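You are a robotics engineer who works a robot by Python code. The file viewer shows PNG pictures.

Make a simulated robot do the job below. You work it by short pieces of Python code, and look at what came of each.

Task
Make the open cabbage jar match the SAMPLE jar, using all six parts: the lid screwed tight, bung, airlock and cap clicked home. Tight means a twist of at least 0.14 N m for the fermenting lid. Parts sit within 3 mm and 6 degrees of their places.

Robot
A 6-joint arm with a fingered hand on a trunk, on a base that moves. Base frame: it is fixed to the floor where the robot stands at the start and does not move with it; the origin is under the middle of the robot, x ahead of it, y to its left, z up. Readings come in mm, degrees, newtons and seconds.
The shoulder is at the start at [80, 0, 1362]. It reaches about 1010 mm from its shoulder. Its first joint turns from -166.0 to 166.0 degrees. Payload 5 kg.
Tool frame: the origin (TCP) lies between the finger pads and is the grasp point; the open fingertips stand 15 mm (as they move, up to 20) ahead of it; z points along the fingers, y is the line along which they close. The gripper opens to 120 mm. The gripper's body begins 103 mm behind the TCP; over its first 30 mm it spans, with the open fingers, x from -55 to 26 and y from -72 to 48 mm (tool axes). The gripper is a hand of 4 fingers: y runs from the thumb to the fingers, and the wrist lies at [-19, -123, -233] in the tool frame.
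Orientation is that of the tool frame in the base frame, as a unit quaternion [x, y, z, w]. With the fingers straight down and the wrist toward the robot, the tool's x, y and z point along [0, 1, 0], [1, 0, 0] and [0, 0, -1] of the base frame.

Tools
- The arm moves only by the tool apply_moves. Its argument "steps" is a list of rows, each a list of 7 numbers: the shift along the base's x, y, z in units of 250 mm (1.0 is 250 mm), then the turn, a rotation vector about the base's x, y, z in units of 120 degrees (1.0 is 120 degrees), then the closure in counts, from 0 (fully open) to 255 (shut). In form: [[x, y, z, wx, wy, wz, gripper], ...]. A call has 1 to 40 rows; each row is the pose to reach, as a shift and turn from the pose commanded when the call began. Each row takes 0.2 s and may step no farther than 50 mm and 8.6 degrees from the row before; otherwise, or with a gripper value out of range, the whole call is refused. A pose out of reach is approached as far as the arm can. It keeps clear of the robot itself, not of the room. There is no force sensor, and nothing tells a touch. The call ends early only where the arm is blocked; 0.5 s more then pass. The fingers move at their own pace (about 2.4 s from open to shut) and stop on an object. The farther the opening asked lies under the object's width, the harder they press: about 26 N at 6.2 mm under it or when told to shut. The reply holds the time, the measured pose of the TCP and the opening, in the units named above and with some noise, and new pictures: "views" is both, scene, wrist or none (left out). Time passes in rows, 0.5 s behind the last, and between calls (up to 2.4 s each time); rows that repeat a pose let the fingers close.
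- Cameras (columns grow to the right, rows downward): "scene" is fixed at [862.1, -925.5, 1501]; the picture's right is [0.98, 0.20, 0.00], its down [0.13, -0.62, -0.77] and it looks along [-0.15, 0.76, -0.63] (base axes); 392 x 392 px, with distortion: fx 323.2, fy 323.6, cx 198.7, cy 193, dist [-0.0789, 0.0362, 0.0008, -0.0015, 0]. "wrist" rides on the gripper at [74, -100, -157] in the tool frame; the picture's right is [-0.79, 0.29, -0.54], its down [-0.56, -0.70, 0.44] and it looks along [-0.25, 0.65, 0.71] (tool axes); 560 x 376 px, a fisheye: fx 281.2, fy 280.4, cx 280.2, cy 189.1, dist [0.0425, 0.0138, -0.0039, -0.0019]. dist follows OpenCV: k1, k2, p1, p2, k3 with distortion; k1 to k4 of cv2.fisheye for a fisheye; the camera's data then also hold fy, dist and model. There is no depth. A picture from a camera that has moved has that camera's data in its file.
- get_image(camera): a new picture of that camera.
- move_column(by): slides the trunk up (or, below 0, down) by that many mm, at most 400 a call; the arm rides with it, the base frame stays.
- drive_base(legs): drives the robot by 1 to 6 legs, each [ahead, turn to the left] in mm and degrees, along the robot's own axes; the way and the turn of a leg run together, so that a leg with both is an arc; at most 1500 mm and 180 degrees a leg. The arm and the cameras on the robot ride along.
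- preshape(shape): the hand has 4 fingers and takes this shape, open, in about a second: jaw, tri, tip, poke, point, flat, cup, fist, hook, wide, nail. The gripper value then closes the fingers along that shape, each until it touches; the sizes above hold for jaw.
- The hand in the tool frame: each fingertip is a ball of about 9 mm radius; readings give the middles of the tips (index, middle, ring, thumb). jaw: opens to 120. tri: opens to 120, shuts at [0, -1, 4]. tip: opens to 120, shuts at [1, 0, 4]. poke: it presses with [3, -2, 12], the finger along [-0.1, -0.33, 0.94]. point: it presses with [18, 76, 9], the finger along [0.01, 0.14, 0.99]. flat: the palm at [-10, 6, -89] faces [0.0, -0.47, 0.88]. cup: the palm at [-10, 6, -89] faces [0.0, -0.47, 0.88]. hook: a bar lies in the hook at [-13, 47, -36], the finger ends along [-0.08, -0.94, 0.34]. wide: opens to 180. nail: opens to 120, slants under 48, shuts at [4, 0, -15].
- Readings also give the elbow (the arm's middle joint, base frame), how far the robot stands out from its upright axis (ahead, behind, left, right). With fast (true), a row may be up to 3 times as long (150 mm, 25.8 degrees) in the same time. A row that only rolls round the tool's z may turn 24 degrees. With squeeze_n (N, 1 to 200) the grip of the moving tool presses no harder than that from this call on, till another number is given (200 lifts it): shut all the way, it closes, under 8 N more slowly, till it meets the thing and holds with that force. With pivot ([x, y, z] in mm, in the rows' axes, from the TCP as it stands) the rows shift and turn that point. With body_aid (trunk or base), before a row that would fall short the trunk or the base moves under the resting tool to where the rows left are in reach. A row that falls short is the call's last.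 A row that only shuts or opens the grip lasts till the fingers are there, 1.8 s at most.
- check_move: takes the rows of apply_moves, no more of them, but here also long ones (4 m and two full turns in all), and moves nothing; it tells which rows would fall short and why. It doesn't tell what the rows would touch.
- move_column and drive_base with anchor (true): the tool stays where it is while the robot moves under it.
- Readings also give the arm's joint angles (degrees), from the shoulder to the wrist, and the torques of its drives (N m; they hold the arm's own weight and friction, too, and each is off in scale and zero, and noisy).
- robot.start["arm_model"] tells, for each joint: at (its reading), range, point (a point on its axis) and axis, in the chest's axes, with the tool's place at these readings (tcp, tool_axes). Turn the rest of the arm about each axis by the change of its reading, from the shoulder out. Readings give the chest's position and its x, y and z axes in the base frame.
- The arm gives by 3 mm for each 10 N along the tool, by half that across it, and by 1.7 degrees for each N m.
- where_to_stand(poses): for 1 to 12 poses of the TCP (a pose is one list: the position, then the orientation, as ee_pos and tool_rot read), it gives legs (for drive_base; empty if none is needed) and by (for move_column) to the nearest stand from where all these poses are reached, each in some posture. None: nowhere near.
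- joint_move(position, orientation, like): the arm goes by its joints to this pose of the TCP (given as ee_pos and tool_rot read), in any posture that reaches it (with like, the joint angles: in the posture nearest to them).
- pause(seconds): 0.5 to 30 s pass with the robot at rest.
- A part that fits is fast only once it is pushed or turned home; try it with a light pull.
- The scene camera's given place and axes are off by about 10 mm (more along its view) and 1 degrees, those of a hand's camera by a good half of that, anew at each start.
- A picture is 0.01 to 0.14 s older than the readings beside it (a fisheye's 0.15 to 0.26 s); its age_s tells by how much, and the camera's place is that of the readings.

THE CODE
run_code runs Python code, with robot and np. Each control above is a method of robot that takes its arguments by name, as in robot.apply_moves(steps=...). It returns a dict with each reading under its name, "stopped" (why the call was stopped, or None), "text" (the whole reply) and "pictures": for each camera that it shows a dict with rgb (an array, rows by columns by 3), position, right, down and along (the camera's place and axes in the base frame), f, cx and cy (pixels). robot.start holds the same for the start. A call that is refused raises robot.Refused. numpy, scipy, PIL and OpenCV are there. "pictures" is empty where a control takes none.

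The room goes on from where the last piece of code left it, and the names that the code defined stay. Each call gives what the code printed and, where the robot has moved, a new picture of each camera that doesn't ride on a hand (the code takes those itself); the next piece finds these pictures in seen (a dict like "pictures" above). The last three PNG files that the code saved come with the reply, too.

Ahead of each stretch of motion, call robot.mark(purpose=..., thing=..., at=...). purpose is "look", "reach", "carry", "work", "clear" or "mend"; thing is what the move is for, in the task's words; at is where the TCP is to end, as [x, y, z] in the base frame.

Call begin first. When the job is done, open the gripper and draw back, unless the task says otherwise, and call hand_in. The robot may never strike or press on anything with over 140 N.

Request:
begin()

```text
The code runs in /workdir/runs/start0.
t: 0.0
ee_pos: [643.8, 309.3, 1137.5]
tool_rot: [0.708, 0.707, 0.001, 0.0]
grip_width: 119.4
shape: jaw
fingertips: [[7.4, 68.2, 3.8], [-14.5, 69.1, 5.3], [-35.5, 69.3, 0.0], [-0.1, -69.1, 2.1]]
joint angles: [-33.3, 45.0, 0.0, 103.1, -21.2, -114.3, 18.6]
joint torques: [-0.39, 26.91, -0.48, 4.19, -0.43, 0.98, -0.11]
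elbow: [341.7, 173.5, 1102.3]
trunk travel left (down, up): [-642.0, 198.0]
robot x, y, heading: [-3.1, 1.1, -0.1]
stands out: [736.0, 296.0, 400.0, 338.0]
chest position: [0.6, -1.1, 1361.6]
chest axes: [[1.0, 0.0, -0.0001], [0.0, 1.0, -0.0001], [0.0001, 0.0001, 1.0]]
at 0 s; pictures: scene
```

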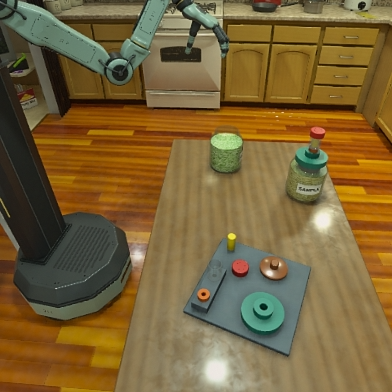

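```python
import cv2, json
from PIL import Image
s=robot.start
for k,v in s.items():
    if k!='pictures': print(k, v)
for k,v in s['pictures'].items():
    print(k, {a:b for a,b in v.items() if a!='rgb'})
r=robot.get_image(camera='wrist')
print(r['text'])
w0=r['pictures']['wrist']
print({a:b for a,b in w0.items() if a!='rgb'})
Image.fromarray(w0['rgb']).resize((1120,752),Image.LANCZOS).save('w0.png')
sc0=s['pictures']['scene']
Image.fromarray(sc0['rgb']).resize((1176,1176),Image.LANCZOS).save('s0.png')
```

```text
stopped None
text t: 0.0
ee_pos: [643.8, 309.3, 1137.5]
tool_rot: [0.708, 0.707, 0.001, 0.0]
grip_width: 119.4
shape: jaw
fingertips: [[7.4, 68.2, 3.8], [-14.5, 69.1, 5.3], [-35.5, 69.3, 0.0], [-0.1, -69.1, 2.1]]
joint angles: [-33.3, 45.0, 0.0, 103.1, -21.2, -114.3, 18.6]
joint torques: [-0.39, 26.91, -0.48, 4.19, -0.43, 0.98, -0.11]
elbow: [341.7, 173.5, 1102.3]
trunk travel left (down, up): [-642.0, 198.0]
robot x, y, heading: [-3.1, 1.1, -0.1]
stands out: [736.0, 296.0, 400.0, 338.0]
chest position: [0.6, -1.1, 1361.6]
chest axes: [[1.0, 0.0, -0.0001], [0.0, 1.0, -0.0001], [0.0001, 0.0001, 1.0]]
t 0.0
ee_pos [643.8, 309.3, 1137.5]
tool_rot [0.708, 0.707, 0.001, 0.0]
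grip_width 119.4
shape jaw
fingertips [[7.4, 68.2, 3.8], [-14.5, 69.1, 5.3], [-35.5, 69.3, 0.0], [-0.1, -69.1, 2.1]]
joint angles [-33.3, 45.0, 0.0, 103.1, -21.2, -114.3, 18.6]
joint torques [-0.39, 26.91, -0.48, 4.19, -0.43, 0.98, -0.11]
elbow [341.7, 173.5, 1102.3]
trunk travel left (down, up) [-642.0, 198.0]
robot x, y, heading [-3.1, 1.1, -0.1]
stands out [736.0, 296.0, 400.0, 338.0]
chest position [0.6, -1.1, 1361.6]
chest axes [[1.0, 0.0, -0.0001], [0.0, 1.0, -0.0001], [0.0001, 0.0001, 1.0]]
arm_model {'at': [-33.25, 44.96, 0.0, 103.07, -21.2, -114.27, 18.58], 'range': [[-164.0, 164.0], [-66.0, 124.0], [0.0, 0.0], [2.0, 147.0], [-164.0, 164.0], [-115.0, 115.0], [-172.0, 172.0]], 'point': [[79.9, -0.2, 105.1], [79.9, -0.2, 0.1], [152.0, 47.2, -86.3], [343.4, 172.6, -260.6], [419.0, 222.2, -188.8], [521.3, 289.3, 7.3], [563.4, 289.3, -48.6]], 'axis': [[0.0001, 0.0001, -1.0], [0.5484, -0.8362, 0.0], [0.0, 0.0, 0.0], [0.5484, -0.8362, 0.0], [0.4427, 0.2903, 0.8484], [0.2547, -0.9479, 0.1914], [0.6018, 0.0004, -0.7986]], 'slides': [False, False, False, False, False, False, False], 'tcp': [644.2, 308.9, -225.7], 'tool_axes': [[-0.0002, 1.0, 0.0004], [1.0, 0.0002, 0.0], [0.0, 0.0004, -1.0]]}
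scene {'position': array([ 862.1, -925.5, 1501. ]), 'right': array([0.9798, 0.1999, 0.    ]), 'down': array([ 0.1267, -0.621 , -0.7735]), 'along': array([-0.1546,  0.7578, -0.6338]), 'f': 323.2, 'cx': 198.7, 'cy': 193.0, 'fy': 323.6, 'dist': array([-0.0789,  0.0362,  0.0008, -0.0015,  0.    ]), 'model': 'radial', 'age_s': 0.045}
wrist {'position': array([ 544.7,  382.2, 1294. ]), 'right': array([ 0.2893, -0.7888,  0.5424]), 'down': array([-0.6996, -0.5609, -0.4426]), 'along': array([ 0.6533, -0.2515, -0.7141]), 'f': 281.2, 'cx': 280.2, 'cy': 189.1, 'fy': 280.4, 'dist': array([ 0.0425,  0.0138, -0.0039, -0.0019]), 'model': 'fisheye', 'age_s': 0.211}
taken
{'position': array([ 544.7,  382.2, 1294. ]), 'right': array([ 0.2893, -0.7888,  0.5424]), 'down': array([-0.6996, -0.5609, -0.4426]), 'along': array([ 0.6533, -0.2515, -0.7141]), 'f': 281.2, 'cx': 280.2, 'cy': 189.1, 'fy': 280.4, 'dist': array([ 0.0425,  0.0138, -0.0039, -0.0019]), 'model': 'fisheye', 'age_s': 0.211}
at 0 s; pictures: w0.png, s0.png
```

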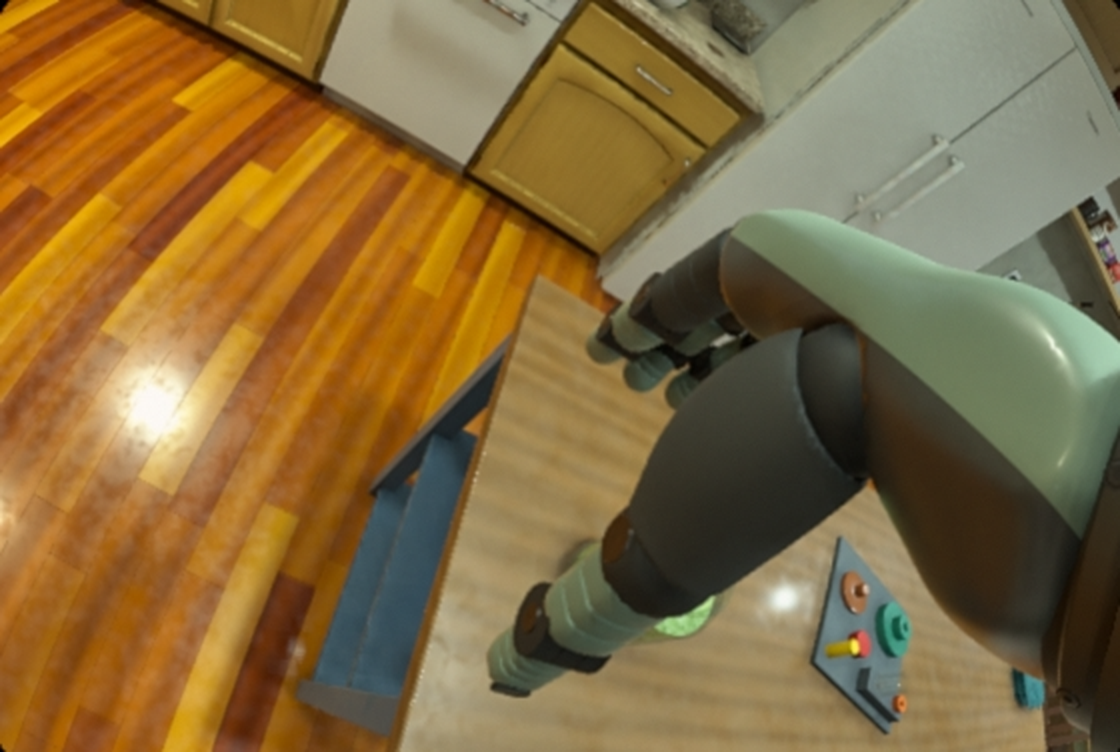

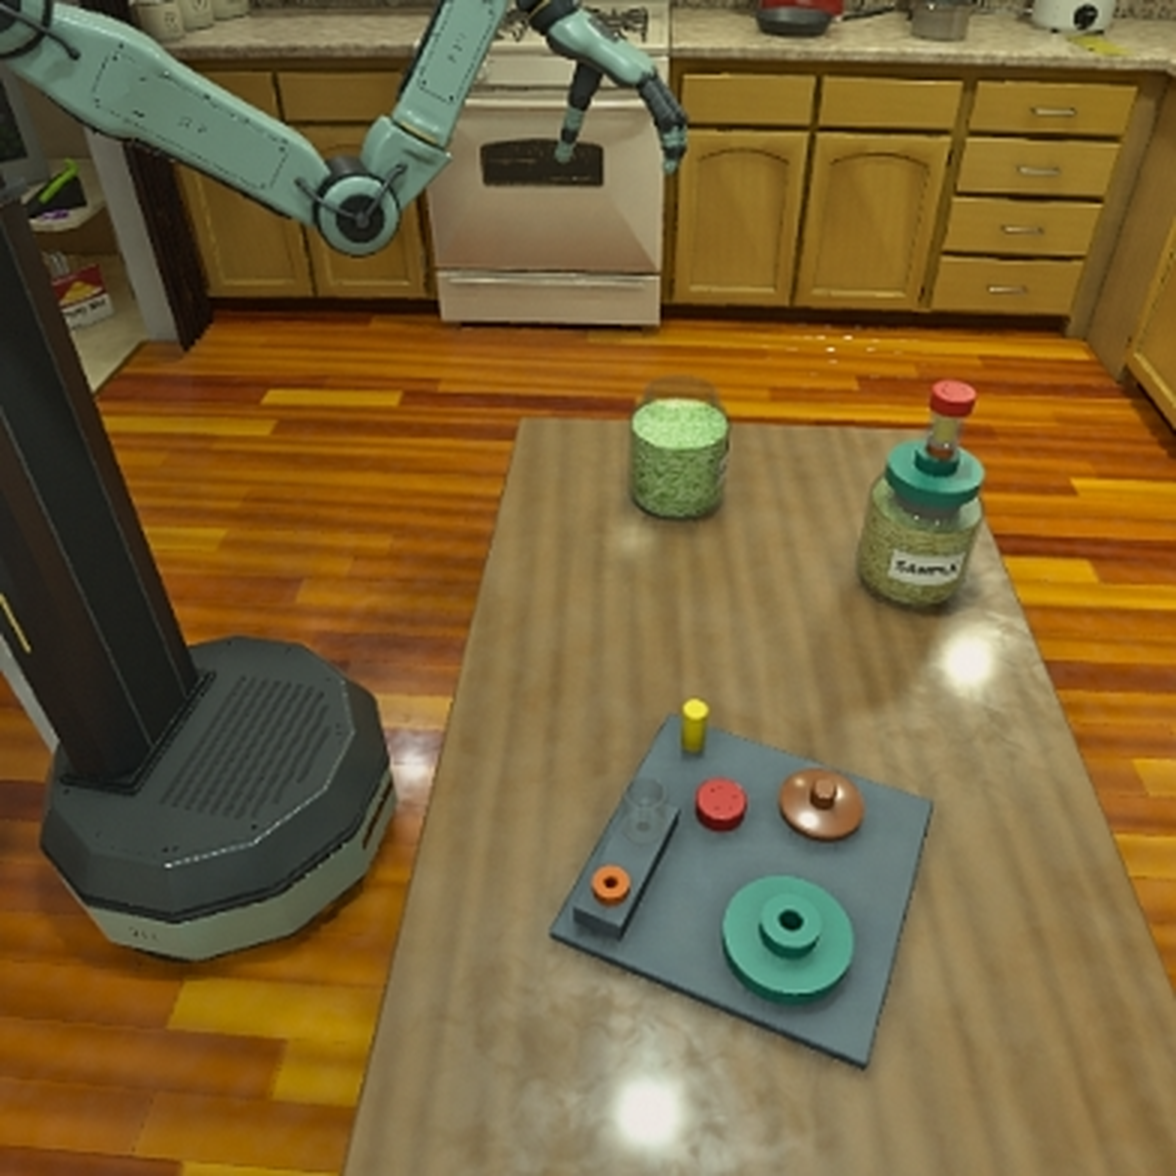

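```python
def avg(cam,n=12):
    ims=[];
    for i in range(n):
        p=robot.get_image(camera=cam)['pictures'][cam]; ims.append(p['rgb'].astype(np.float32))
    q=dict(p); q['rgb']=np.mean(ims,0); q['sd']=np.std(ims,0).mean()
    return q
def crop(p,x0,y0,x1,y1,k,name,grid=10,gain=1.0):
    im=np.clip(p['rgb'].astype(np.float32)*gain,0,255)
    M=np.array([[k,0,(-x0+0.5)*k-0.5],[0,k,(-y0+0.5)*k-0.5]],np.float32)
    o=cv2.warpAffine(im,M,(int((x1-x0)*k),int((y1-y0)*k)),flags=cv2.INTER_CUBIC)
    o=np.clip(o,0,255).astype(np.uint8).copy()
    if grid:
        for x in range(int(np.ceil(x0/grid))*grid,x1,grid):
            X=int((x-x0+0.5)*k-0.5); cv2.line(o,(X,0),(X,8),(255,255,255),1); cv2.putText(o,str(x),(X-12,20),0,0.4,(255,255,255),1)
        for y in range(int(np.ceil(y0/grid))*grid,y1,grid):
            Y=int((y-y0+0.5)*k-0.5); cv2.line(o,(0,Y),(8,Y),(255,255,255),1); cv2.putText(o,str(y),(10,Y+4),0,0.4,(255,255,255),1)
    if name: Image.fromarray(o).save(name)
    return o
S0=avg('scene',24); W0=avg('wrist',12)
print(S0['sd'],W0['sd'])
crop(S0,175,220,320,365,8,'a.png')
crop(S0,275,115,345,210,12,'b.png')
crop(S0,195,115,260,185,14,'c.png')
```

```text
0.7314121 3.7522085
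at 0 s; pictures: a.png, b.png, c.png
```

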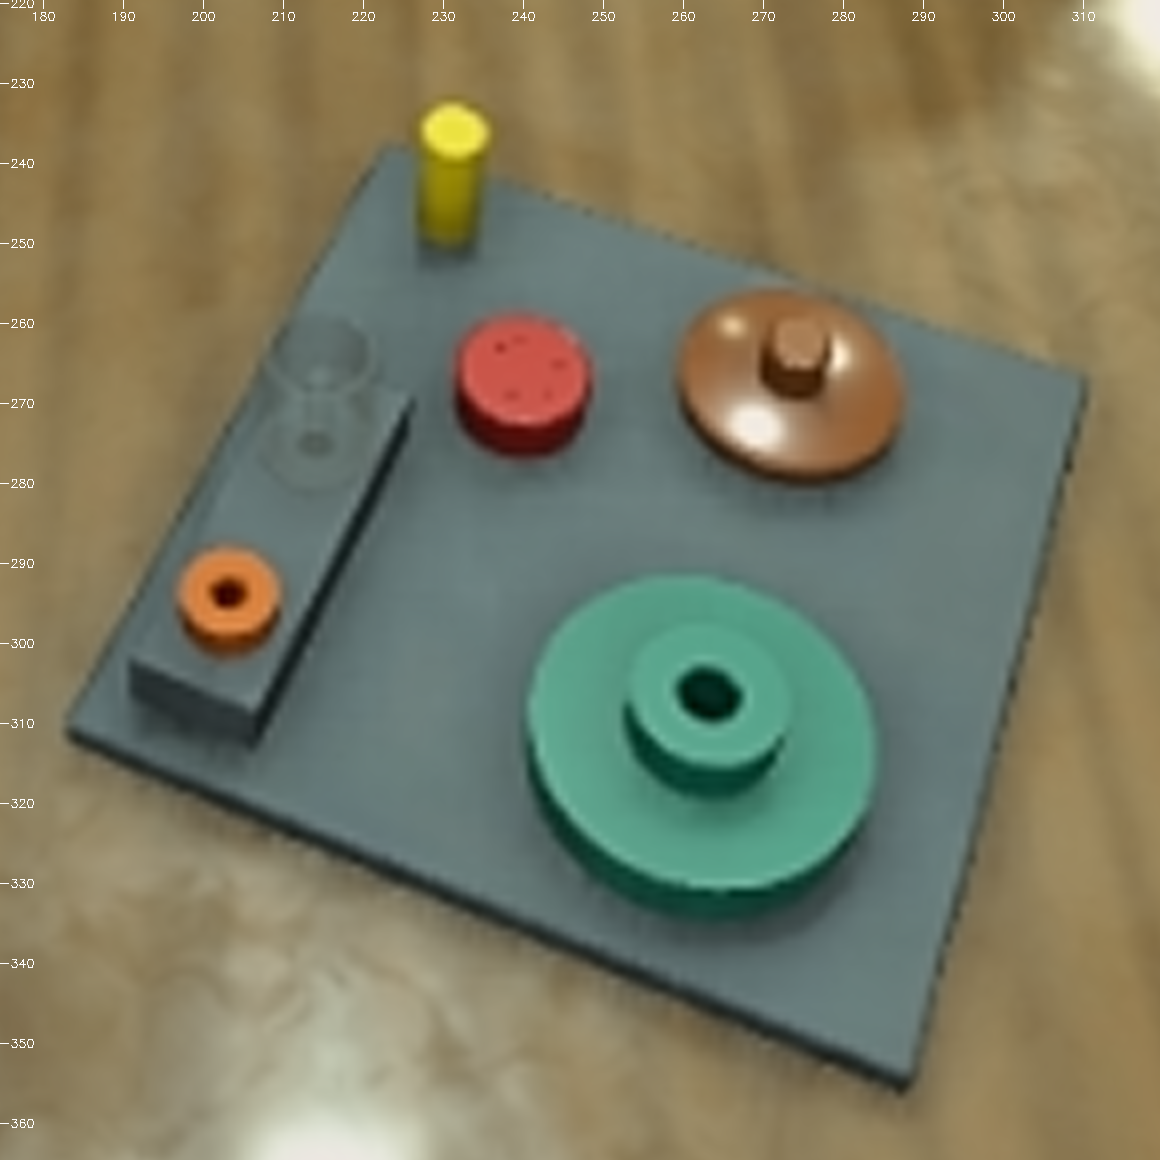

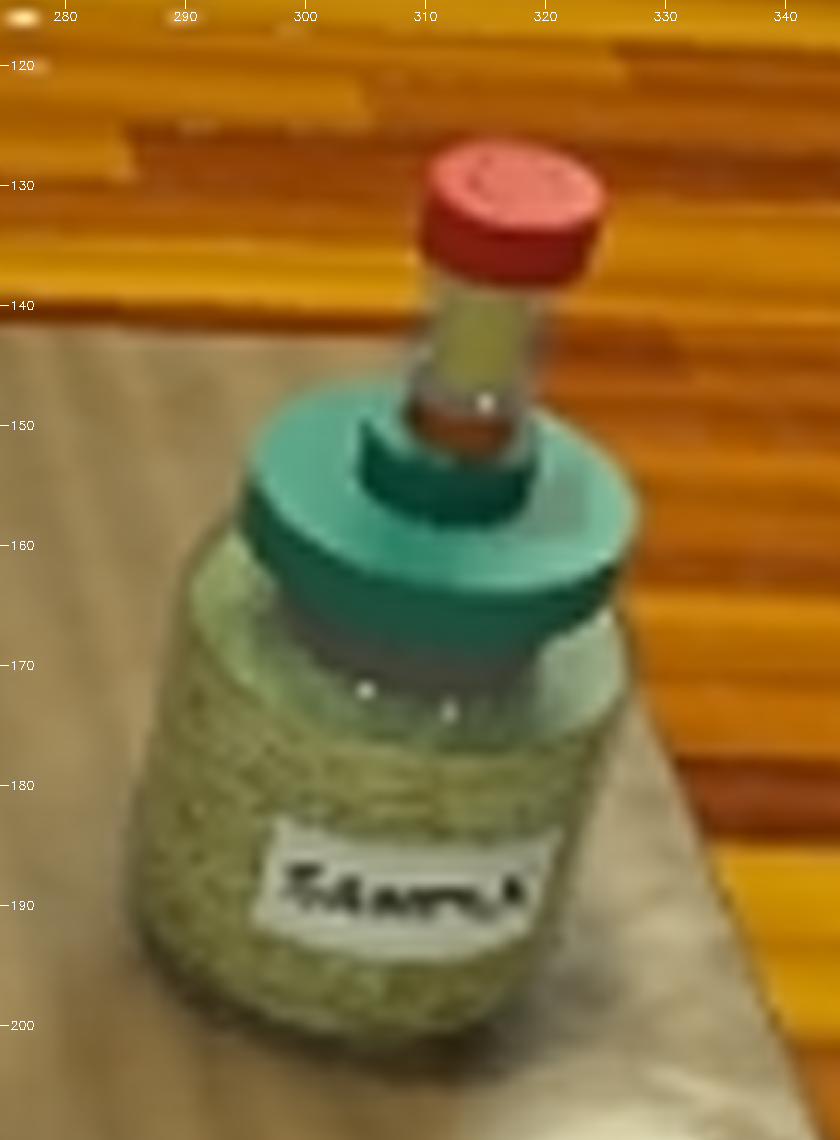

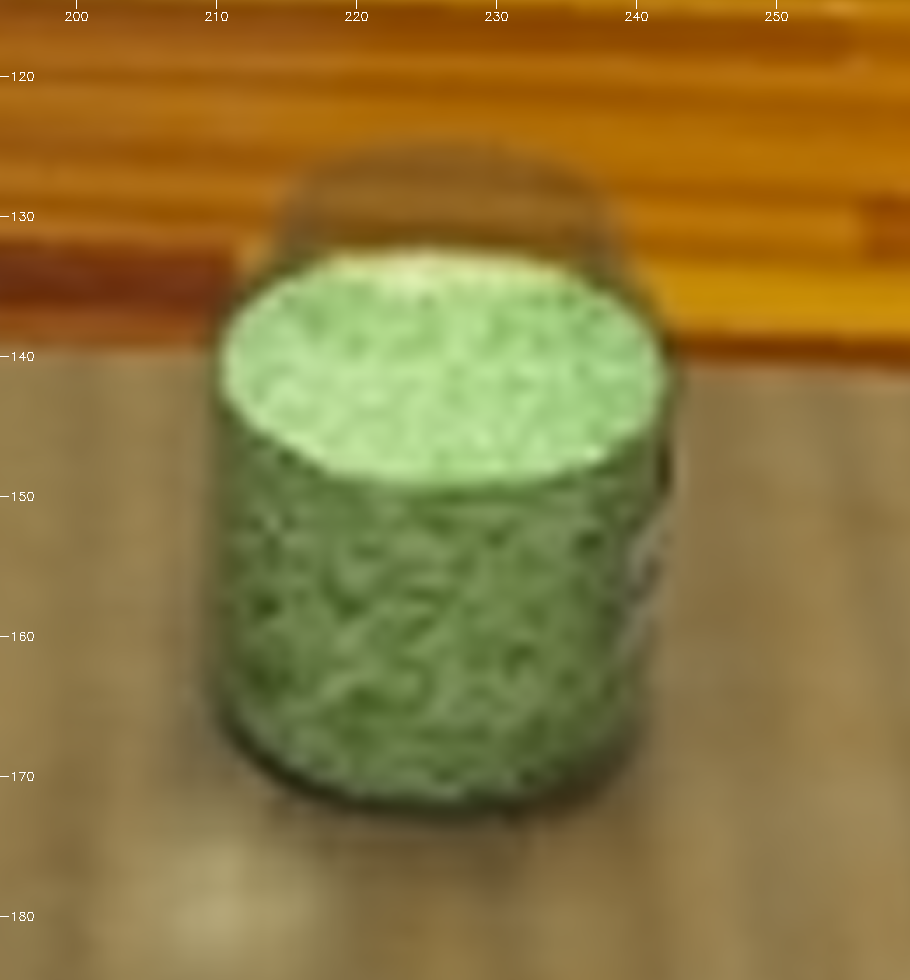

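```python
from scipy.spatial.transform import Rotation as Rot
from scipy.optimize import least_squares
def camR(p): return np.array([p['right'],p['down'],p['along']],float)  # rows
def proj(p,P):
    P=np.atleast_2d(np.array(P,float)); c=(P-p['position'])@camR(p).T
    d=p['dist']
    if p['model']=='fisheye':
        r=np.hypot(c[:,0],c[:,1]); th=np.arctan2(r,c[:,2]); t2=th*th
        td=th*(1+d[0]*t2+d[1]*t2**2+d[2]*t2**3+d[3]*t2**4)
        x=c[:,0]/np.maximum(r,1e-9)*td; y=c[:,1]/np.maximum(r,1e-9)*td
    else:
        a=c[:,0]/c[:,2]; b=c[:,1]/c[:,2]; r2=a*a+b*b
        k=1+d[0]*r2+d[1]*r2**2+d[4]*r2**3
        x=a*k+2*d[2]*a*b+d[3]*(r2+2*a*a); y=b*k+d[2]*(r2+2*b*b)+2*d[3]*a*b
    return np.stack([p['f']*x+p['cx'],p['fy']*y+p['cy']],1)
def ray(p,uv):
    K=np.array([[p['f'],0,p['cx']],[0,p['fy'],p['cy']],[0,0,1.]])
    u=np.array(uv,float).reshape(-1,1,2)
    if p['model']=='fisheye':
        x=(u[:,0,0]-p['cx'])/p['f']; y=(u[:,0,1]-p['cy'])/p['fy']; td=np.hypot(x,y); th=td.copy(); d=p['dist']
        for i in range(20):
            t2=th*th; th=td/(1+d[0]*t2+d[1]*t2**2+d[2]*t2**3+d[3]*t2**4)
        v=np.stack([x/np.maximum(td,1e-9)*np.sin(th),y/np.maximum(td,1e-9)*np.sin(th),np.cos(th)],1)
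    else:
        n=cv2.undistortPoints(u,K,np.array(p['dist'],float)).reshape(-1,2); v=np.c_[n,np.ones(len(n))]
    v=v@camR(p); v/=np.linalg.norm(v,axis=1)[:,None]
    return v if np.ndim(uv)>1 else v[0]
def onz(p,uv,z):
    v=ray(p,uv); 
    if v.ndim==1: return p['position']+v*(z-p['position'][2])/v[2]
    return p['position']+v*((z-p['position'][2])/v[:,2])[:,None]
def tri(obs):
    A=np.zeros((3,3));b=np.zeros(3)
    for p,uv in obs:
        v=ray(p,uv); M=np.eye(3)-np.outer(v,v); A+=M; b+=M@p['position']
    X=np.linalg.solve(A,b)
    return X,[np.round(proj(p,X)[0]-uv,1) for p,uv in obs]
crop(W0,395,260,475,372,10,'a.png')
crop(W0,240,120,380,376,4,'b.png',grid=20)
```

```text
at 0 s; pictures: a.png, b.png
```

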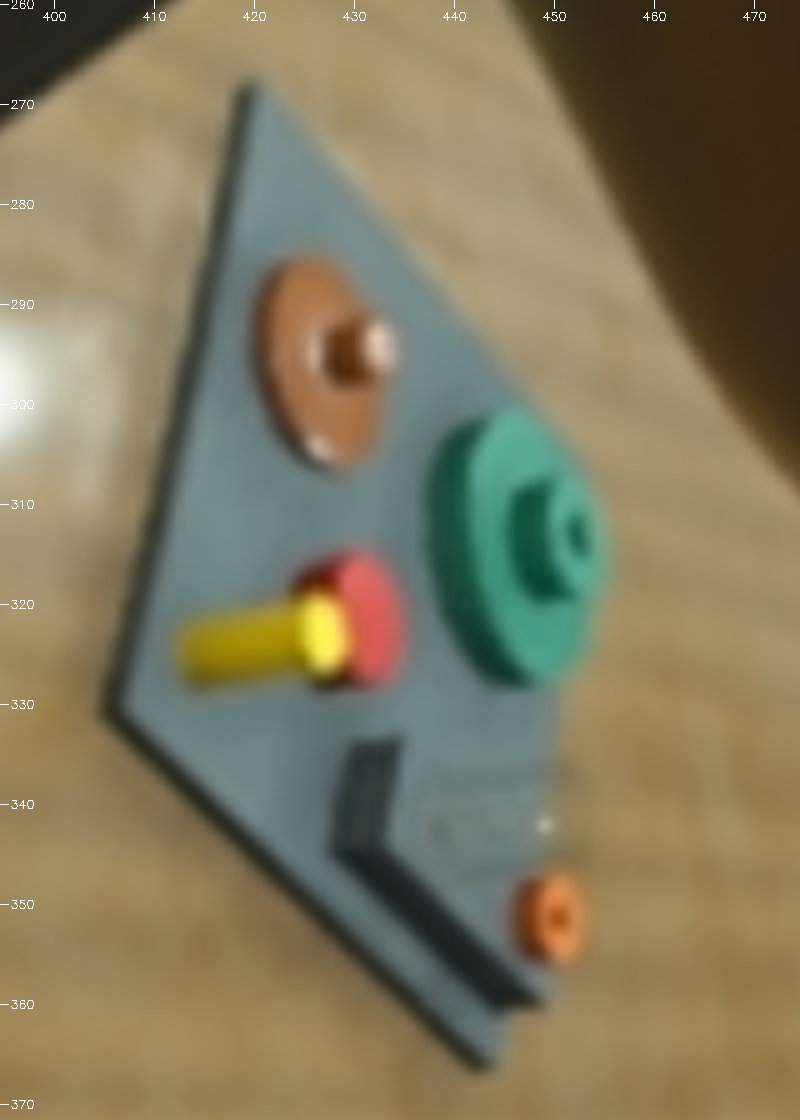

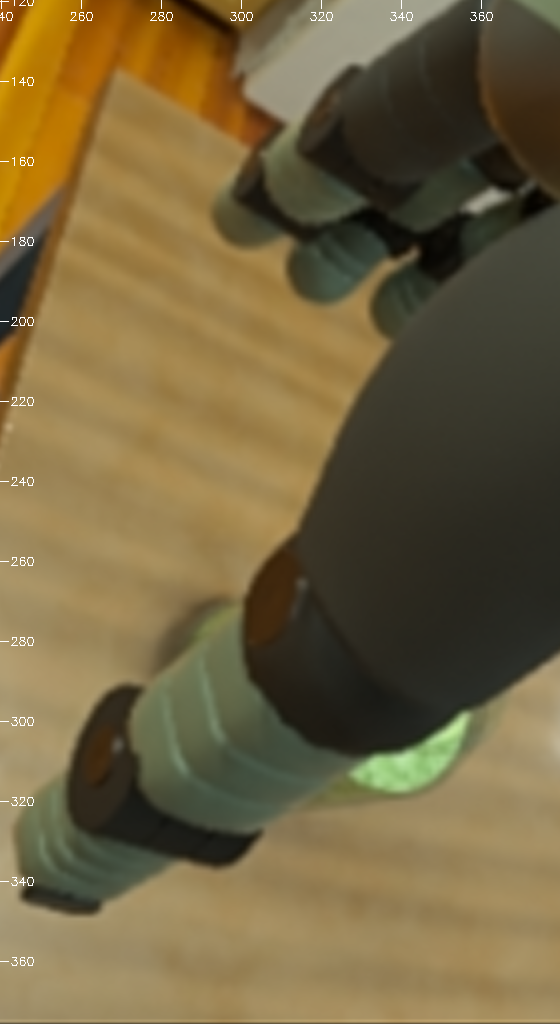

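```python
pts={'float_top':((231.5,235.8),(426.7,322.8)),
'cap_top':((240.0,265.8),(431.3,321.7)),
'knob_top':((274.5,262.3),(432.3,294.3)),
'lid_hole':((263.3,306.3),(452.0,313.2)),
'bung_hole':((203.1,293.8),(450.4,351.3)),
'tray_FL':((223.2,237.3),(406.7,330.3)),
'tray_FR':((310.5,266.5),(420.5,267.0)),
'tray_NL':((182.8,310.5),(444.5,365.8)),
'rack_FR':((226.3,269.5),(435,333.2)),
'rack_NL':((190.8,302.2),(449.5,360)),
}
for k,(a,b) in pts.items():
    X,e=tri([(S0,a),(W0,b)]); print(k,X.round(1),e)
# fingertips
def pose(r): return np.array(r['ee_pos'],float),Rot.from_quat(r['tool_rot'])
P,R=pose(s)
tips=P+R.apply(np.array(s['fingertips']))
print(tips,proj(S0,tips),proj(W0,tips))
crop(S0,160,0,240,70,12,'a.png')
print(tri([(S0,(173.5,139)),(W0,(269,137))]))
```

```text
float_top [ 835.1 -324.1  867.7] [array([ 2.3, -0.4]), array([-0.2,  2.2])]
cap_top [ 867.3 -397.4  840. ] [array([ 2.2, -0.4]), array([-0.1,  1.8])]
knob_top [ 951.9 -378.5  852. ] [array([ 2. , -0.6]), array([-0.3,  1.7])]
lid_hole [ 930.7 -511.8  855.5] [array([ 2.5, -0.6]), array([-0.2,  1.7])]
bung_hole [ 794.4 -506.2  854.9] [array([ 3.2, -0.2]), array([0.1, 2.2])]
tray_FL [ 810.1 -292.2  822.4] [array([ 2.1, -0.3]), array([-0.1,  2.1])]
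tray_FR [1049.4 -349.7  822.8] [array([ 1.8, -0.7]), array([-0.3,  1.5])]
tray_NL [ 754.5 -537.5  820.6] [array([ 3.8, -0.1]), array([0.2, 2.6])]
rack_FR [ 835.  -418.4  843.2] [array([ 2.3, -0.3]), array([-0.1,  1.8])]
rack_NL [ 770.4 -526.3  843.3] [array([ 3.5, -0.1]), array([0.2, 2.4])]
[[ 712.01569052  316.6088887  1133.80680182]
 [ 712.88687822  294.70977811 1132.27710011]
 [ 713.04972041  273.70205131 1137.5476691 ]
 [ 574.70296709  309.30070302 1135.30226408]] [[225.54986287  58.1501501 ]
 [224.97325448  60.31307546]
 [224.30531615  60.56824361]
 [189.47128127  56.04866034]] [[295.69585364 178.18494844]
 [314.10133739 192.47287696]
 [335.35714778 202.81454208]
 [246.53134005 341.21074787]]
(array([658.9200213 , 244.1470946 , 983.32446897]), [array([ 34.1, -36.7]), array([-10.3, 161.2])])
at 0 s; pictures: a.png
```

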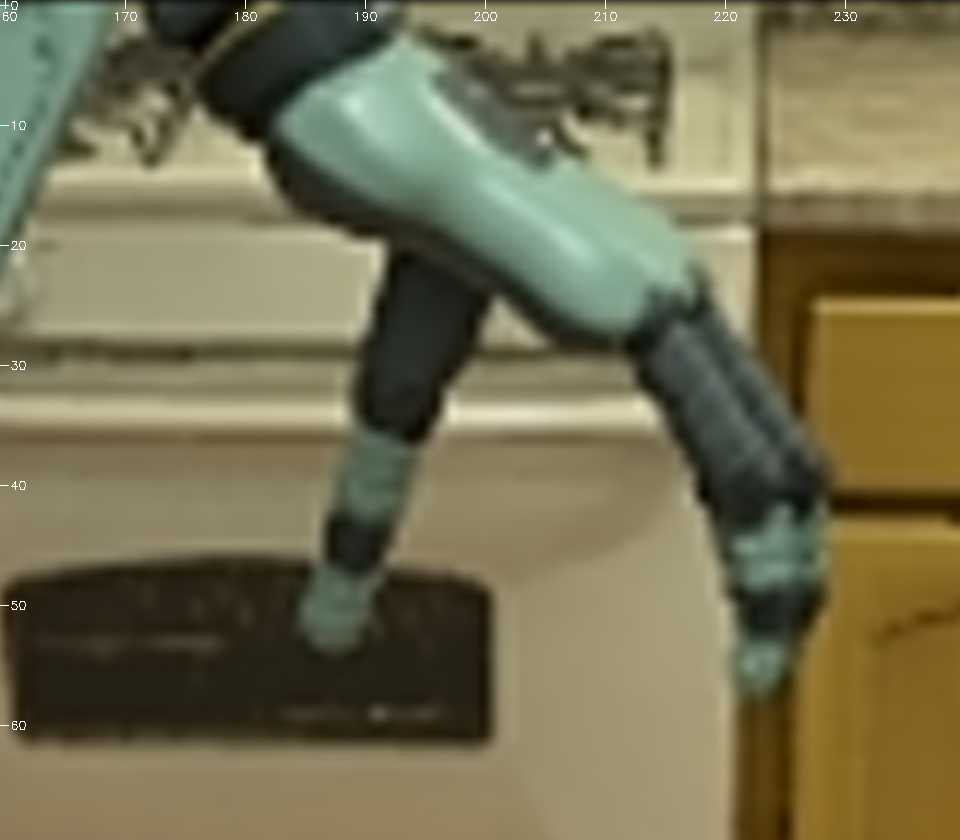

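```python
am=s['arm_model']
AT=np.array(am['at']); PT=np.array(am['point']); AX=np.array(am['axis']); RG=np.array(am['range'])
TCP0=np.array(am['tcp']); TR0=np.array(am['tool_axes']).T
def fk(q,full=False):
    Rm=np.eye(3); t=np.zeros(3); js=[]
    for i in range(7):
        js.append(Rm@PT[i]+t)
        if i==2: continue
        a=AX[i]/np.linalg.norm(AX[i]); Ri=Rot.from_rotvec(a*np.radians(q[i]-AT[i])).as_matrix()
        t=t+Rm@(PT[i]-Ri@PT[i]); Rm=Rm@Ri
    if full: return Rm@TCP0+t,Rm@TR0,js
    return Rm@TCP0+t,Rm@TR0
IDX=[0,1,3,4,5,6]
def ik(P,Rm,chest,head=0,q0=None):
    H=Rot.from_euler('z',head,degrees=True).as_matrix()
    Pl=H.T@(np.array(P,float)-chest); Rl=H.T@Rm
    q=np.array(AT if q0 is None else q0,float)
    def f(x):
        q[IDX]=x; p,r=fk(q); return np.r_[p-Pl,200*Rot.from_matrix(r@Rl.T).as_rotvec()]
    x0=np.clip(q[IDX],RG[IDX,0]+1e-3,RG[IDX,1]-1e-3)
    o=least_squares(f,x0,bounds=(RG[IDX,0],RG[IDX,1]),max_nfev=60)
    q[IDX]=o.x
    return q.copy(),np.linalg.norm(o.fun)
RD=Rot.from_matrix(np.array([[0,1,0],[1,0,0],[0,0,-1.]]).T)
def Ryaw(a): return Rot.from_euler('z',a,degrees=True)*RD
for uv in [(173.5,139.5),(116,391),(140,280),(308,143),(391,300)]:
    print(uv,onz(S0,np.array(uv)+[2.2,3],812).round(0))
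print('jar base front',onz(S0,np.array([224.8,172])+[2.2,3],812))
print('sample base front',onz(S0,np.array([305,201])+[2.2,3],812))
print(onz(W0,(269,137),812),onz(W0,(198,375),812))
print(fk(AT,True)[2])
```

```text
(173.5, 139.5) [534. 204. 812.]
(116, 391) [ 664. -736.  812.]
(140, 280) [ 626. -481.  812.]
(308, 143) [1086.  292.  812.]
(391, 300) [1243. -420.  812.]
jar base front [773.75236897  19.17184535 812.        ]
sample base front [1052.05469966  -86.1702141   812.        ]
[1115.44905213  297.71639888  812.        ] [547.03664155 220.6067263  812.        ]
[array([ 79.9,  -0.2, 105.1]), array([79.9, -0.2,  0.1]), array([152. ,  47.2, -86.3]), array([ 343.4,  172.6, -260.6]), array([ 419. ,  222.2, -188.8]), array([521.3, 289.3,   7.3]), array([563.4, 289.3, -48.6])]
at 0 s; pictures: none, as the robot has not moved
```

```python
def yawrange(P,chest,head=0):
    q0,e=None,None
    ok={}
    Pl=np.array(P,float)-chest
    az=np.degrees(np.arctan2(Pl[1],Pl[0]-80))
    qs=np.array([-(az-head),40,0,70,0,-80,0.])
    a0=int(round(az/10)*10)
    for sg in (1,-1):
        q=qs.copy()
        for a in range(a0,a0+sg*181,sg*10):
            q,e=ik(P,Ryaw(a).as_matrix(),chest,head,q)
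            if e>1: 
                if a==a0: return None
                break
            ok[a]=q.round(0)
    return ok
tg={'jar':(773,75,965),'jarTop':(773,75,1090),'weight':(950,-380,845),'lid':(930,-512,850),'bung':(792,-506,850),'float':(833,-324,850)}
for chest in [(0,0,1540),(150,-150,1540),(150,-150,1450),(200,-200,1540),(200,-200,1450),(220,-250,1400)]:
    print(chest)
    for k,Pp in tg.items():
        o=yawrange(Pp,np.array(chest,float))
        print('  ',k,None if not o else (min(o),max(o)))
```

```text
(0, 0, 1540)
   jar (-70, 60)
   jarTop (-90, 90)
   weight None
   lid None
   bung None
   float None
(150, -150, 1540)
   jar (-110, 140)
   jarTop (-60, 120)
   weight None
   lid None
   bung (-90, 10)
   float (-90, 40)
(150, -150, 1450)
   jar (-70, 140)
   jarTop (-40, 90)
   weight (-50, 0)
   lid None
   bung (-120, 30)
   float (-120, 70)
(200, -200, 1540)
   jar (-120, 160)
   jarTop (-50, 120)
   weight (-50, 0)
   lid (-40, -30)
   bung (-120, 40)
   float (-120, 70)
(200, -200, 1450)
   jar (-60, 130)
   jarTop (-30, 90)
   weight (-90, 40)
   lid (-80, 10)
   bung (-150, 70)
   float (-150, 110)
(220, -250, 1400)
   jar (-40, 120)
   jarTop (0, 80)
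   weight (-110, 70)
   lid (-110, 50)
   bung (-130, 140)
   float (-110, 110)
at 0 s; pictures: none, as the robot has not moved
```

```python
for uv in [(60,320),(85,316),(110,304),(127,284),(132,268),(37,314)]:
    p=onz(S0,np.array(uv)+[2.2,3],40); print(uv,p.round(0),np.hypot(p[0],p[1]).round(0))
def yawrange2(P,chest,head):
    ok={}
    sh=chest+80*np.array([np.cos(np.radians(head)),np.sin(np.radians(head)),0])
    Pl=np.array(P,float)-sh
    az=np.degrees(np.arctan2(Pl[1],Pl[0]))
    qs=np.array([-(az-head),40,0,70,0,-80,0.])
    a0=int(round(az/10)*10)
    for sg in (1,-1):
        q=qs.copy()
        for a in range(a0,a0+sg*181,sg*10):
            q,e=ik(P,Ryaw(a).as_matrix(),chest,head,q)
            if e>1: 
                if a==a0: return None
                break
            ok[a]=q.round(0)
    return ok
for chest,h in [((225,-200,1420),-45),((225,-200,1470),-45),((225,-200,1520),-45),((225,-170,1470),-40)]:
    print(chest)
    for k,Pp in tg.items():
        o=yawrange2(Pp,np.array(chest,float),h)
        print('  ',k,None if not o else (min(o),max(o)), None if not o else o.get(0))
print(robot.where_to_stand(poses=[list(Pp)+list(Ryaw(0).as_quat()) for Pp in tg.values()]))
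```

```text
(60, 320) [  56. -285.   40.] 291.0
(85, 316) [ 166. -239.   40.] 291.0
(110, 304) [ 260. -151.   40.] 301.0
(127, 284) [302. -21.  40.] 303.0
(132, 268) [292.  83.  40.] 304.0
(37, 314) [ -73. -281.   40.] 291.0
(225, -200, 1420)
   jar (-50, 130) [-85.  20.   0. 102. -23. -92.  33.]
   jarTop (-20, 100) [ -85.   30.    0.  110.  -24. -109.   26.]
   weight (-90, 60) [-30.  27.   0.  69.  10. -61. -17.]
   lid (-100, 40) [-17.  33.   0.  62.  18. -62. -32.]
   bung (-170, 100) [-10.  14.   0.  91.  21. -74. -35.]
   float (-130, 140) [-34.   9.   0.  98.   7. -70. -12.]
(225, -200, 1470)
   jar (-70, 170) [-85.  17.   0.  97. -23. -85.  36.]
   jarTop (-30, 110) [ -85.   25.    0.  108.  -23. -102.   29.]
   weight (-80, 40) [-30.  28.   0.  60.  11. -52. -19.]
   lid (-90, 30) [-17.  34.   0.  51.  21. -53. -35.]
   bung (-150, 80) [-10.  13.   0.  84.  22. -66. -38.]
   float (-140, 110) [-34.   8.   0.  90.   8. -62. -13.]
(225, -200, 1520)
   jar (-100, 150) [-85.  16.   0.  91. -23. -78.  39.]
   jarTop (-40, 120) [-85.  21.   0. 104. -23. -95.  32.]
   weight (-70, 30) [-30.  31.   0.  47.  13. -42. -22.]
   lid (-70, 10) [-17.  38.   0.  34.  25. -41. -42.]
   bung (-140, 70) [-10.  14.   0.  74.  24. -59. -42.]
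   float (-120, 90) [-34.   8.   0.  81.   9. -54. -14.]
(225, -170, 1470)
   jar (-60, 140) [-77.  14.   0. 102. -21. -85.  33.]
   jarTop (-30, 100) [ -77.   22.    0.  113.  -22. -103.   26.]
   weight (-80, 40) [-22.  29.   0.  58.  14. -52. -23.]
   lid (-80, 20) [ -9.  37.   0.  46.  23. -52. -40.]
   bung (-150, 70) [ -2.  16.   0.  80.  24. -67. -42.]
   float (-150, 110) [-24.   9.   0.  89.  11. -63. -18.]
{'stopped': None, 'text': 'legs: [[0.0, -59.0], [437.3, 0.0], [0.0, 59.0]]\nby: 0.0', 'legs': [[0.0, -59.0], [437.3, 0.0], [0.0, 59.0]], 'by': 0.0, 'pictures': {}}
at 0 s; pictures: scene
```

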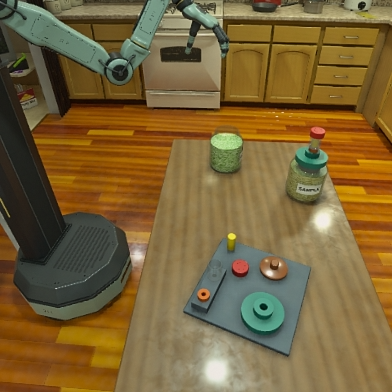

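```python
def show(r,keys=('t','ee_pos','tool_rot','grip_width','fingertips','joint angles','joint torques','robot x, y, heading','chest position','stopped')):
    for k in keys:
        if k in r: print(k,r[k])
robot.mark(purpose='reach',thing='weight',at=[885,-440,1137])
r=robot.move_column(by=125,anchor=True); show(r)
r=robot.drive_base(legs=[[60,-45],[245,0]]); print(r['text'])
r1=r
W1=avg('wrist',12); S1=avg('scene',12)
print({a:b for a,b in W1.items() if a!='rgb'})
crop(W1,0,0,560,376,2,'a.png',grid=40)
```

```text
t 2.3
ee_pos [644.3, 310.0, 1134.7]
tool_rot [0.708, 0.707, 0.001, 0.0]
grip_width 119.8
fingertips [[7.4, 68.2, 3.8], [-14.5, 69.1, 5.3], [-35.5, 69.3, 0.0], [-0.1, -69.1, 2.1]]
joint angles [-33.3, 32.9, 0.0, 100.2, -19.6, -100.4, 24.0]
joint torques [-0.09, 25.54, -0.63, 6.0, -0.77, 0.88, -0.25]
robot x, y, heading [-3.1, 1.1, -0.1]
chest position [-0.4, 0.6, 1484.9]
stopped None
t: 7.1
ee_pos: [906.2, -432.0, 1135.4]
tool_rot: [0.923, 0.385, -0.001, 0.0]
grip_width: 119.8
shape: jaw
fingertips: [[7.4, 68.2, 3.8], [-14.5, 69.1, 5.3], [-35.5, 69.3, 0.0], [-0.1, -69.1, 2.1]]
joint angles: [-33.3, 33.0, 0.0, 100.4, -19.6, -100.5, 23.9]
joint torques: [0.16, 25.53, -0.16, 5.91, -0.65, 0.66, -0.16]
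elbow: [536.4, -304.6, 1159.9]
trunk travel left (down, up): [-764.0, 76.0]
robot x, y, heading: [229.2, -195.1, -44.8]
stands out: [737.0, 296.0, 400.0, 338.0]
chest position: [231.0, -198.7, 1485.2]
chest axes: [[0.7098, -0.7044, -0.0011], [0.7044, 0.7098, -0.0001], [0.0009, -0.0007, 1.0]]
{'position': array([ 888.7, -309.6, 1293.5]), 'right': array([-0.3518, -0.7626,  0.5428]), 'down': array([-0.8916,  0.0964, -0.4424]), 'along': array([ 0.285 , -0.6396, -0.7139]), 'f': 281.2, 'cx': 280.2, 'cy': 189.1, 'fy': 280.4, 'dist': array([ 0.0425,  0.0138, -0.0039, -0.0019]), 'model': 'fisheye', 'age_s': 0.239, 'sd': np.float32(5.0425177)}
at 7 s; pictures: scene, a.png
```

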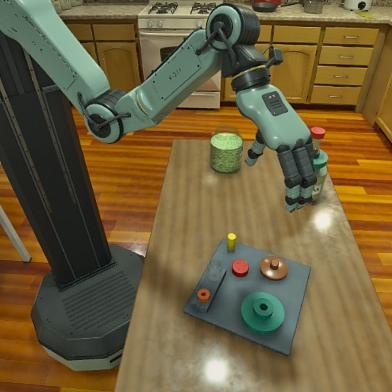

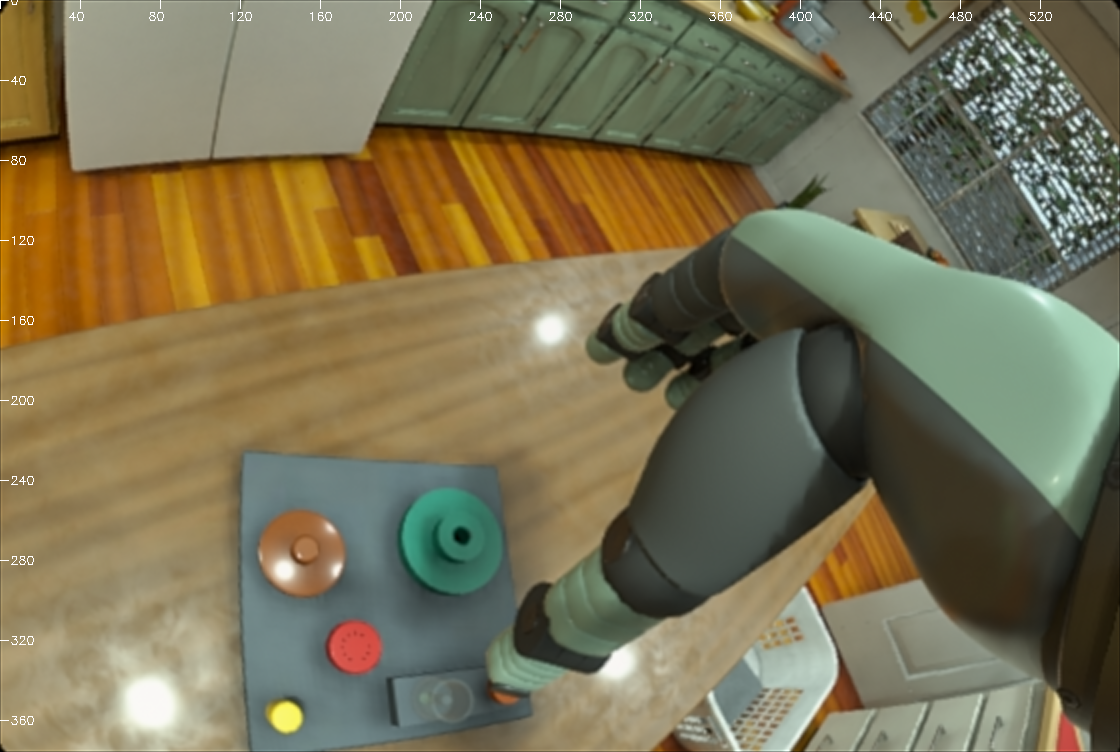

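```python
robot.mark(purpose='reach',thing='weight',at=[950,-380,850])
r=robot.preshape(shape='tri'); show(r); r2=r
W2=avg('wrist',16); S2=avg('scene',12)
crop(W2,110,215,280,376,7,'a.png')
crop(S2,225,60,335,220,7,'b.png')
crop(W2,0,0,560,376,2,'c.png',grid=40)
print({a:b for a,b in W2.items() if a!='rgb'})
```

```text
t 8.0
ee_pos [904.6, -432.6, 1136.9]
tool_rot [0.923, 0.385, 0.0, 0.0]
grip_width 118.6
fingertips [[11.1, 68.6, 3.5], [-10.8, 69.5, 4.5], [-34.1, -8.1, -62.7], [0.6, -70.7, 2.3]]
joint angles [-33.3, 33.0, 0.0, 100.4, -19.6, -100.5, 23.9]
joint torques [-0.39, 25.18, -0.56, 6.56, -0.64, 0.81, 0.0]
robot x, y, heading [229.1, -195.0, -44.8]
chest position [230.7, -197.1, 1484.4]
stopped None
{'position': array([ 886.6, -309.3, 1294.4]), 'right': array([-0.3507, -0.7637,  0.5421]), 'down': array([-0.8914,  0.0948, -0.4432]), 'along': array([ 0.2871, -0.6385, -0.714 ]), 'f': 281.2, 'cx': 280.2, 'cy': 189.1, 'fy': 280.4, 'dist': array([ 0.0425,  0.0138, -0.0039, -0.0019]), 'model': 'fisheye', 'age_s': 0.236, 'sd': np.float32(5.169691)}
at 8 s; pictures: scene, a.png, b.png, c.png
```

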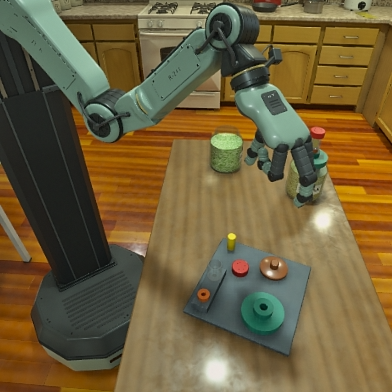

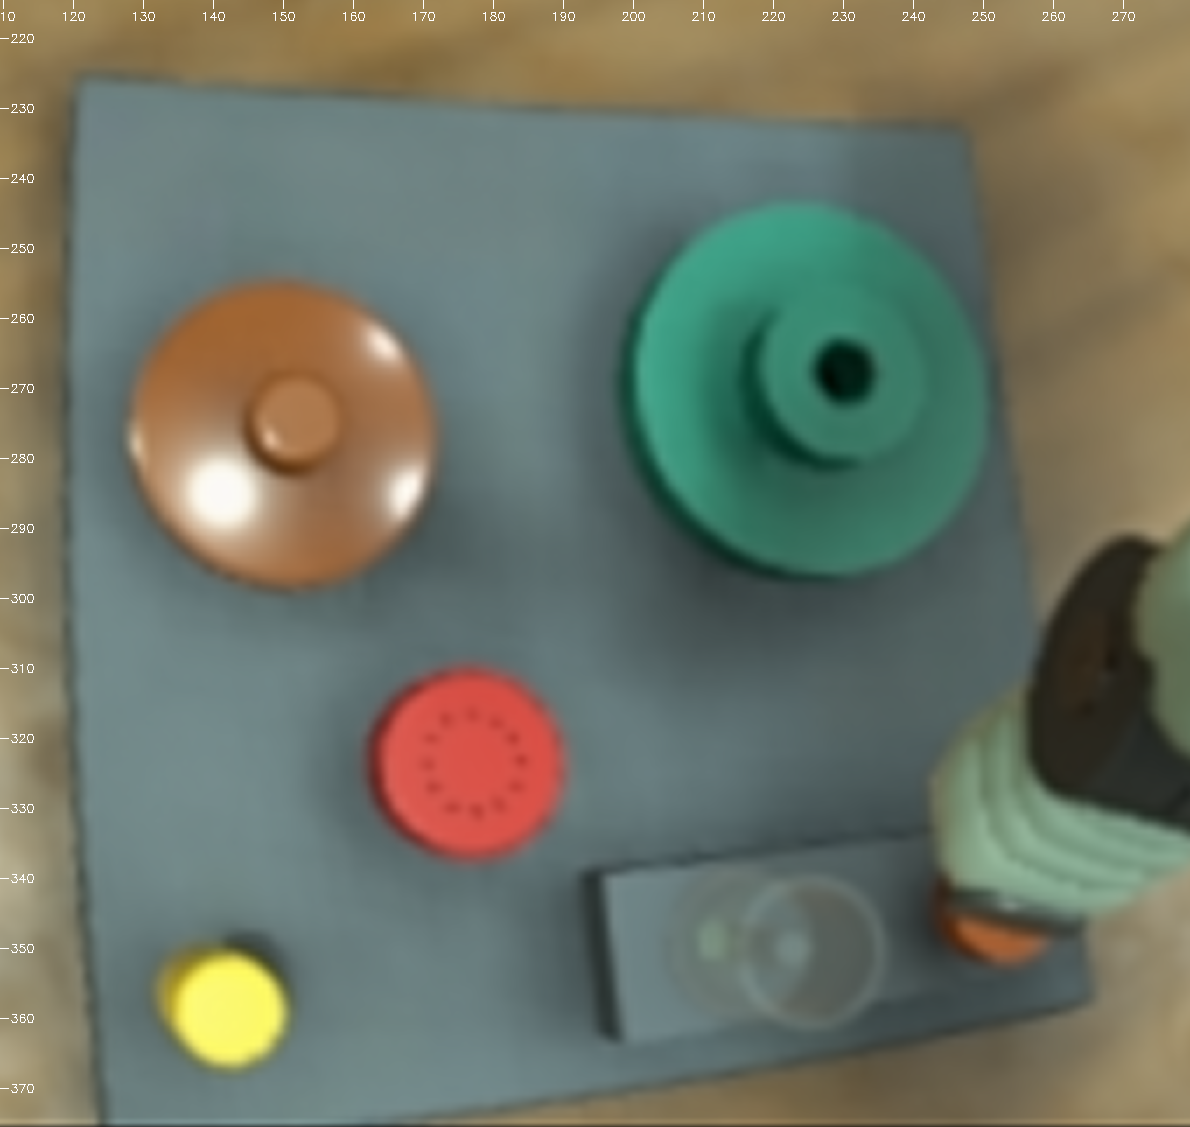

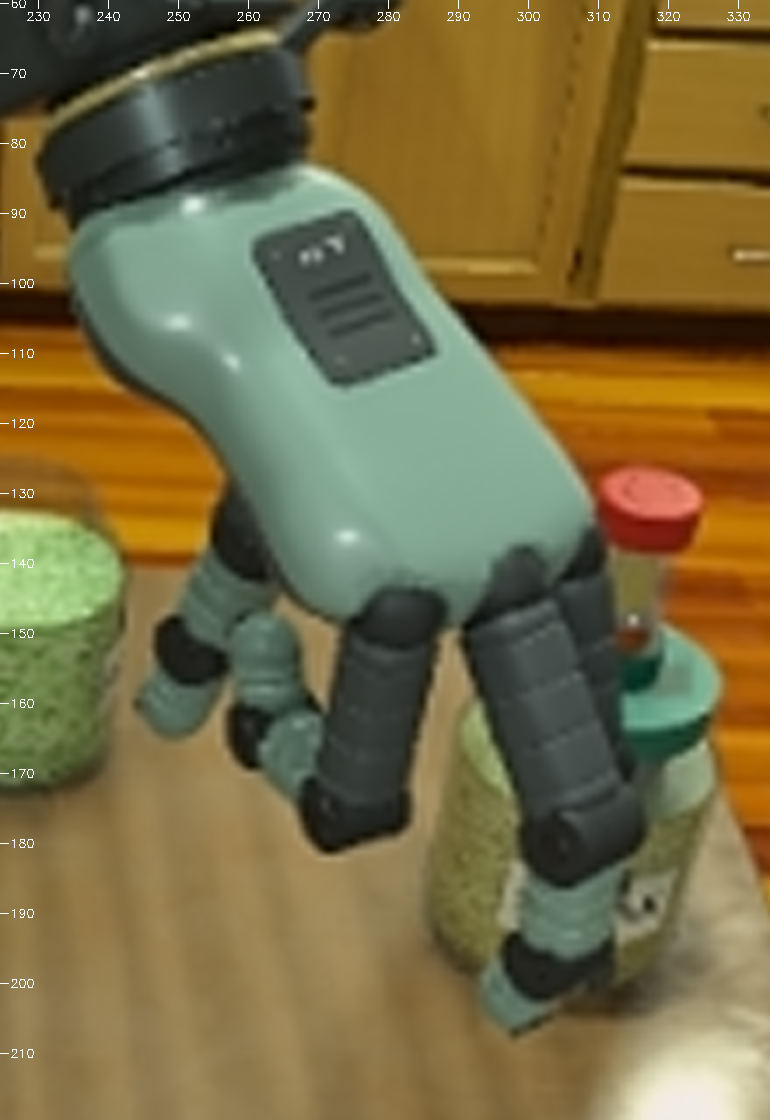

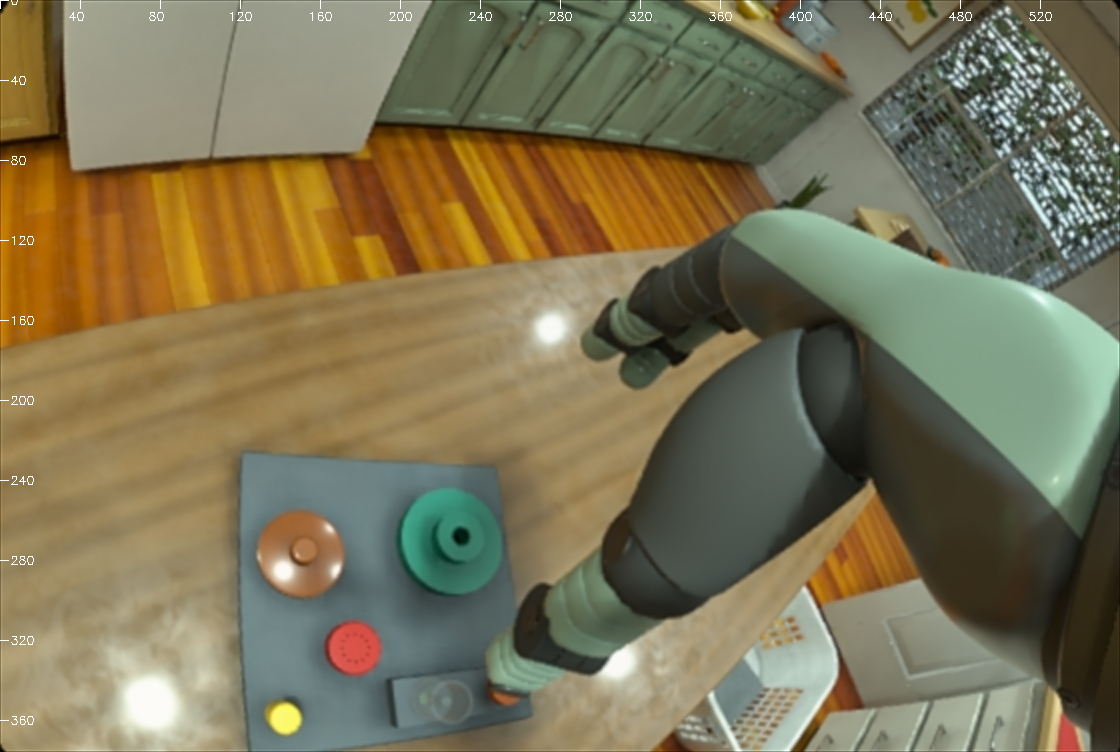

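```python
rr=[robot.get_image(camera='wrist') for i in range(5)]
print(rr[0].keys())
for x in rr: print(x['pictures']['wrist']['position'],x['pictures']['wrist']['along'],x.get('ee_pos'))
def tcp_from_cam(p):
    Rc=camR(p).T
    return Rc
P,R=pose(r2)
print(R.inv().apply(W2['position']-P), (R.inv().as_matrix()@camR(W2).T).T)
P,R=pose(r1)
print(R.inv().apply(W1['position']-P), (R.inv().as_matrix()@camR(W1).T).T)
P,R=pose(s)
print(R.inv().apply(W0['position']-P), (R.inv().as_matrix()@camR(W0).T).T)
for r in (s,r1,r2):
    p,Rm=fk(np.array(r['joint angles'])); C=np.array(r['chest axes']).T
    print(C@p+r['chest position'],r['ee_pos'])
```

```text
dict_keys(['stopped', 'text', 'taken', 'pictures'])
[ 886.6 -309.3 1294.4] [ 0.2871 -0.6385 -0.714 ] None
[ 886.6 -309.3 1294.4] [ 0.2871 -0.6385 -0.714 ] None
[ 886.6 -309.3 1294.4] [ 0.2871 -0.6385 -0.714 ] None
[ 886.6 -309.3 1294.4] [ 0.2871 -0.6385 -0.714 ] None
[ 886.6 -309.3 1294.4] [ 0.2871 -0.6385 -0.714 ] None
[  74.95232834  -99.5441534  -157.5       ] [[-0.78943665  0.28812838 -0.5421    ]
 [-0.55982023 -0.70013021  0.4432    ]
 [-0.25171615  0.65325924  0.714     ]]
[  74.37272113  -98.67735901 -158.16161725] [[-0.79042965  0.28615534 -0.54156248]
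 [-0.55800599 -0.70105689  0.44397054]
 [-0.25265774  0.65309054  0.71386496]]
[  72.9812403  -98.9818688 -156.5368909] [[-0.78762263  0.29118122 -0.54310385]
 [-0.56251304 -0.69943039  0.44081735]
 [-0.2515868   0.65264581  0.71466739]]
[ 644.5155988   308.31737428 1136.36372774] [643.8, 309.3, 1137.5]
[ 905.75141676 -432.5146274  1136.79893212] [906.2, -432.0, 1135.4]
[ 905.69738194 -431.38344004 1136.77177299] [904.6, -432.6, 1136.9]
at 8 s; pictures: none, as the robot has not moved
```

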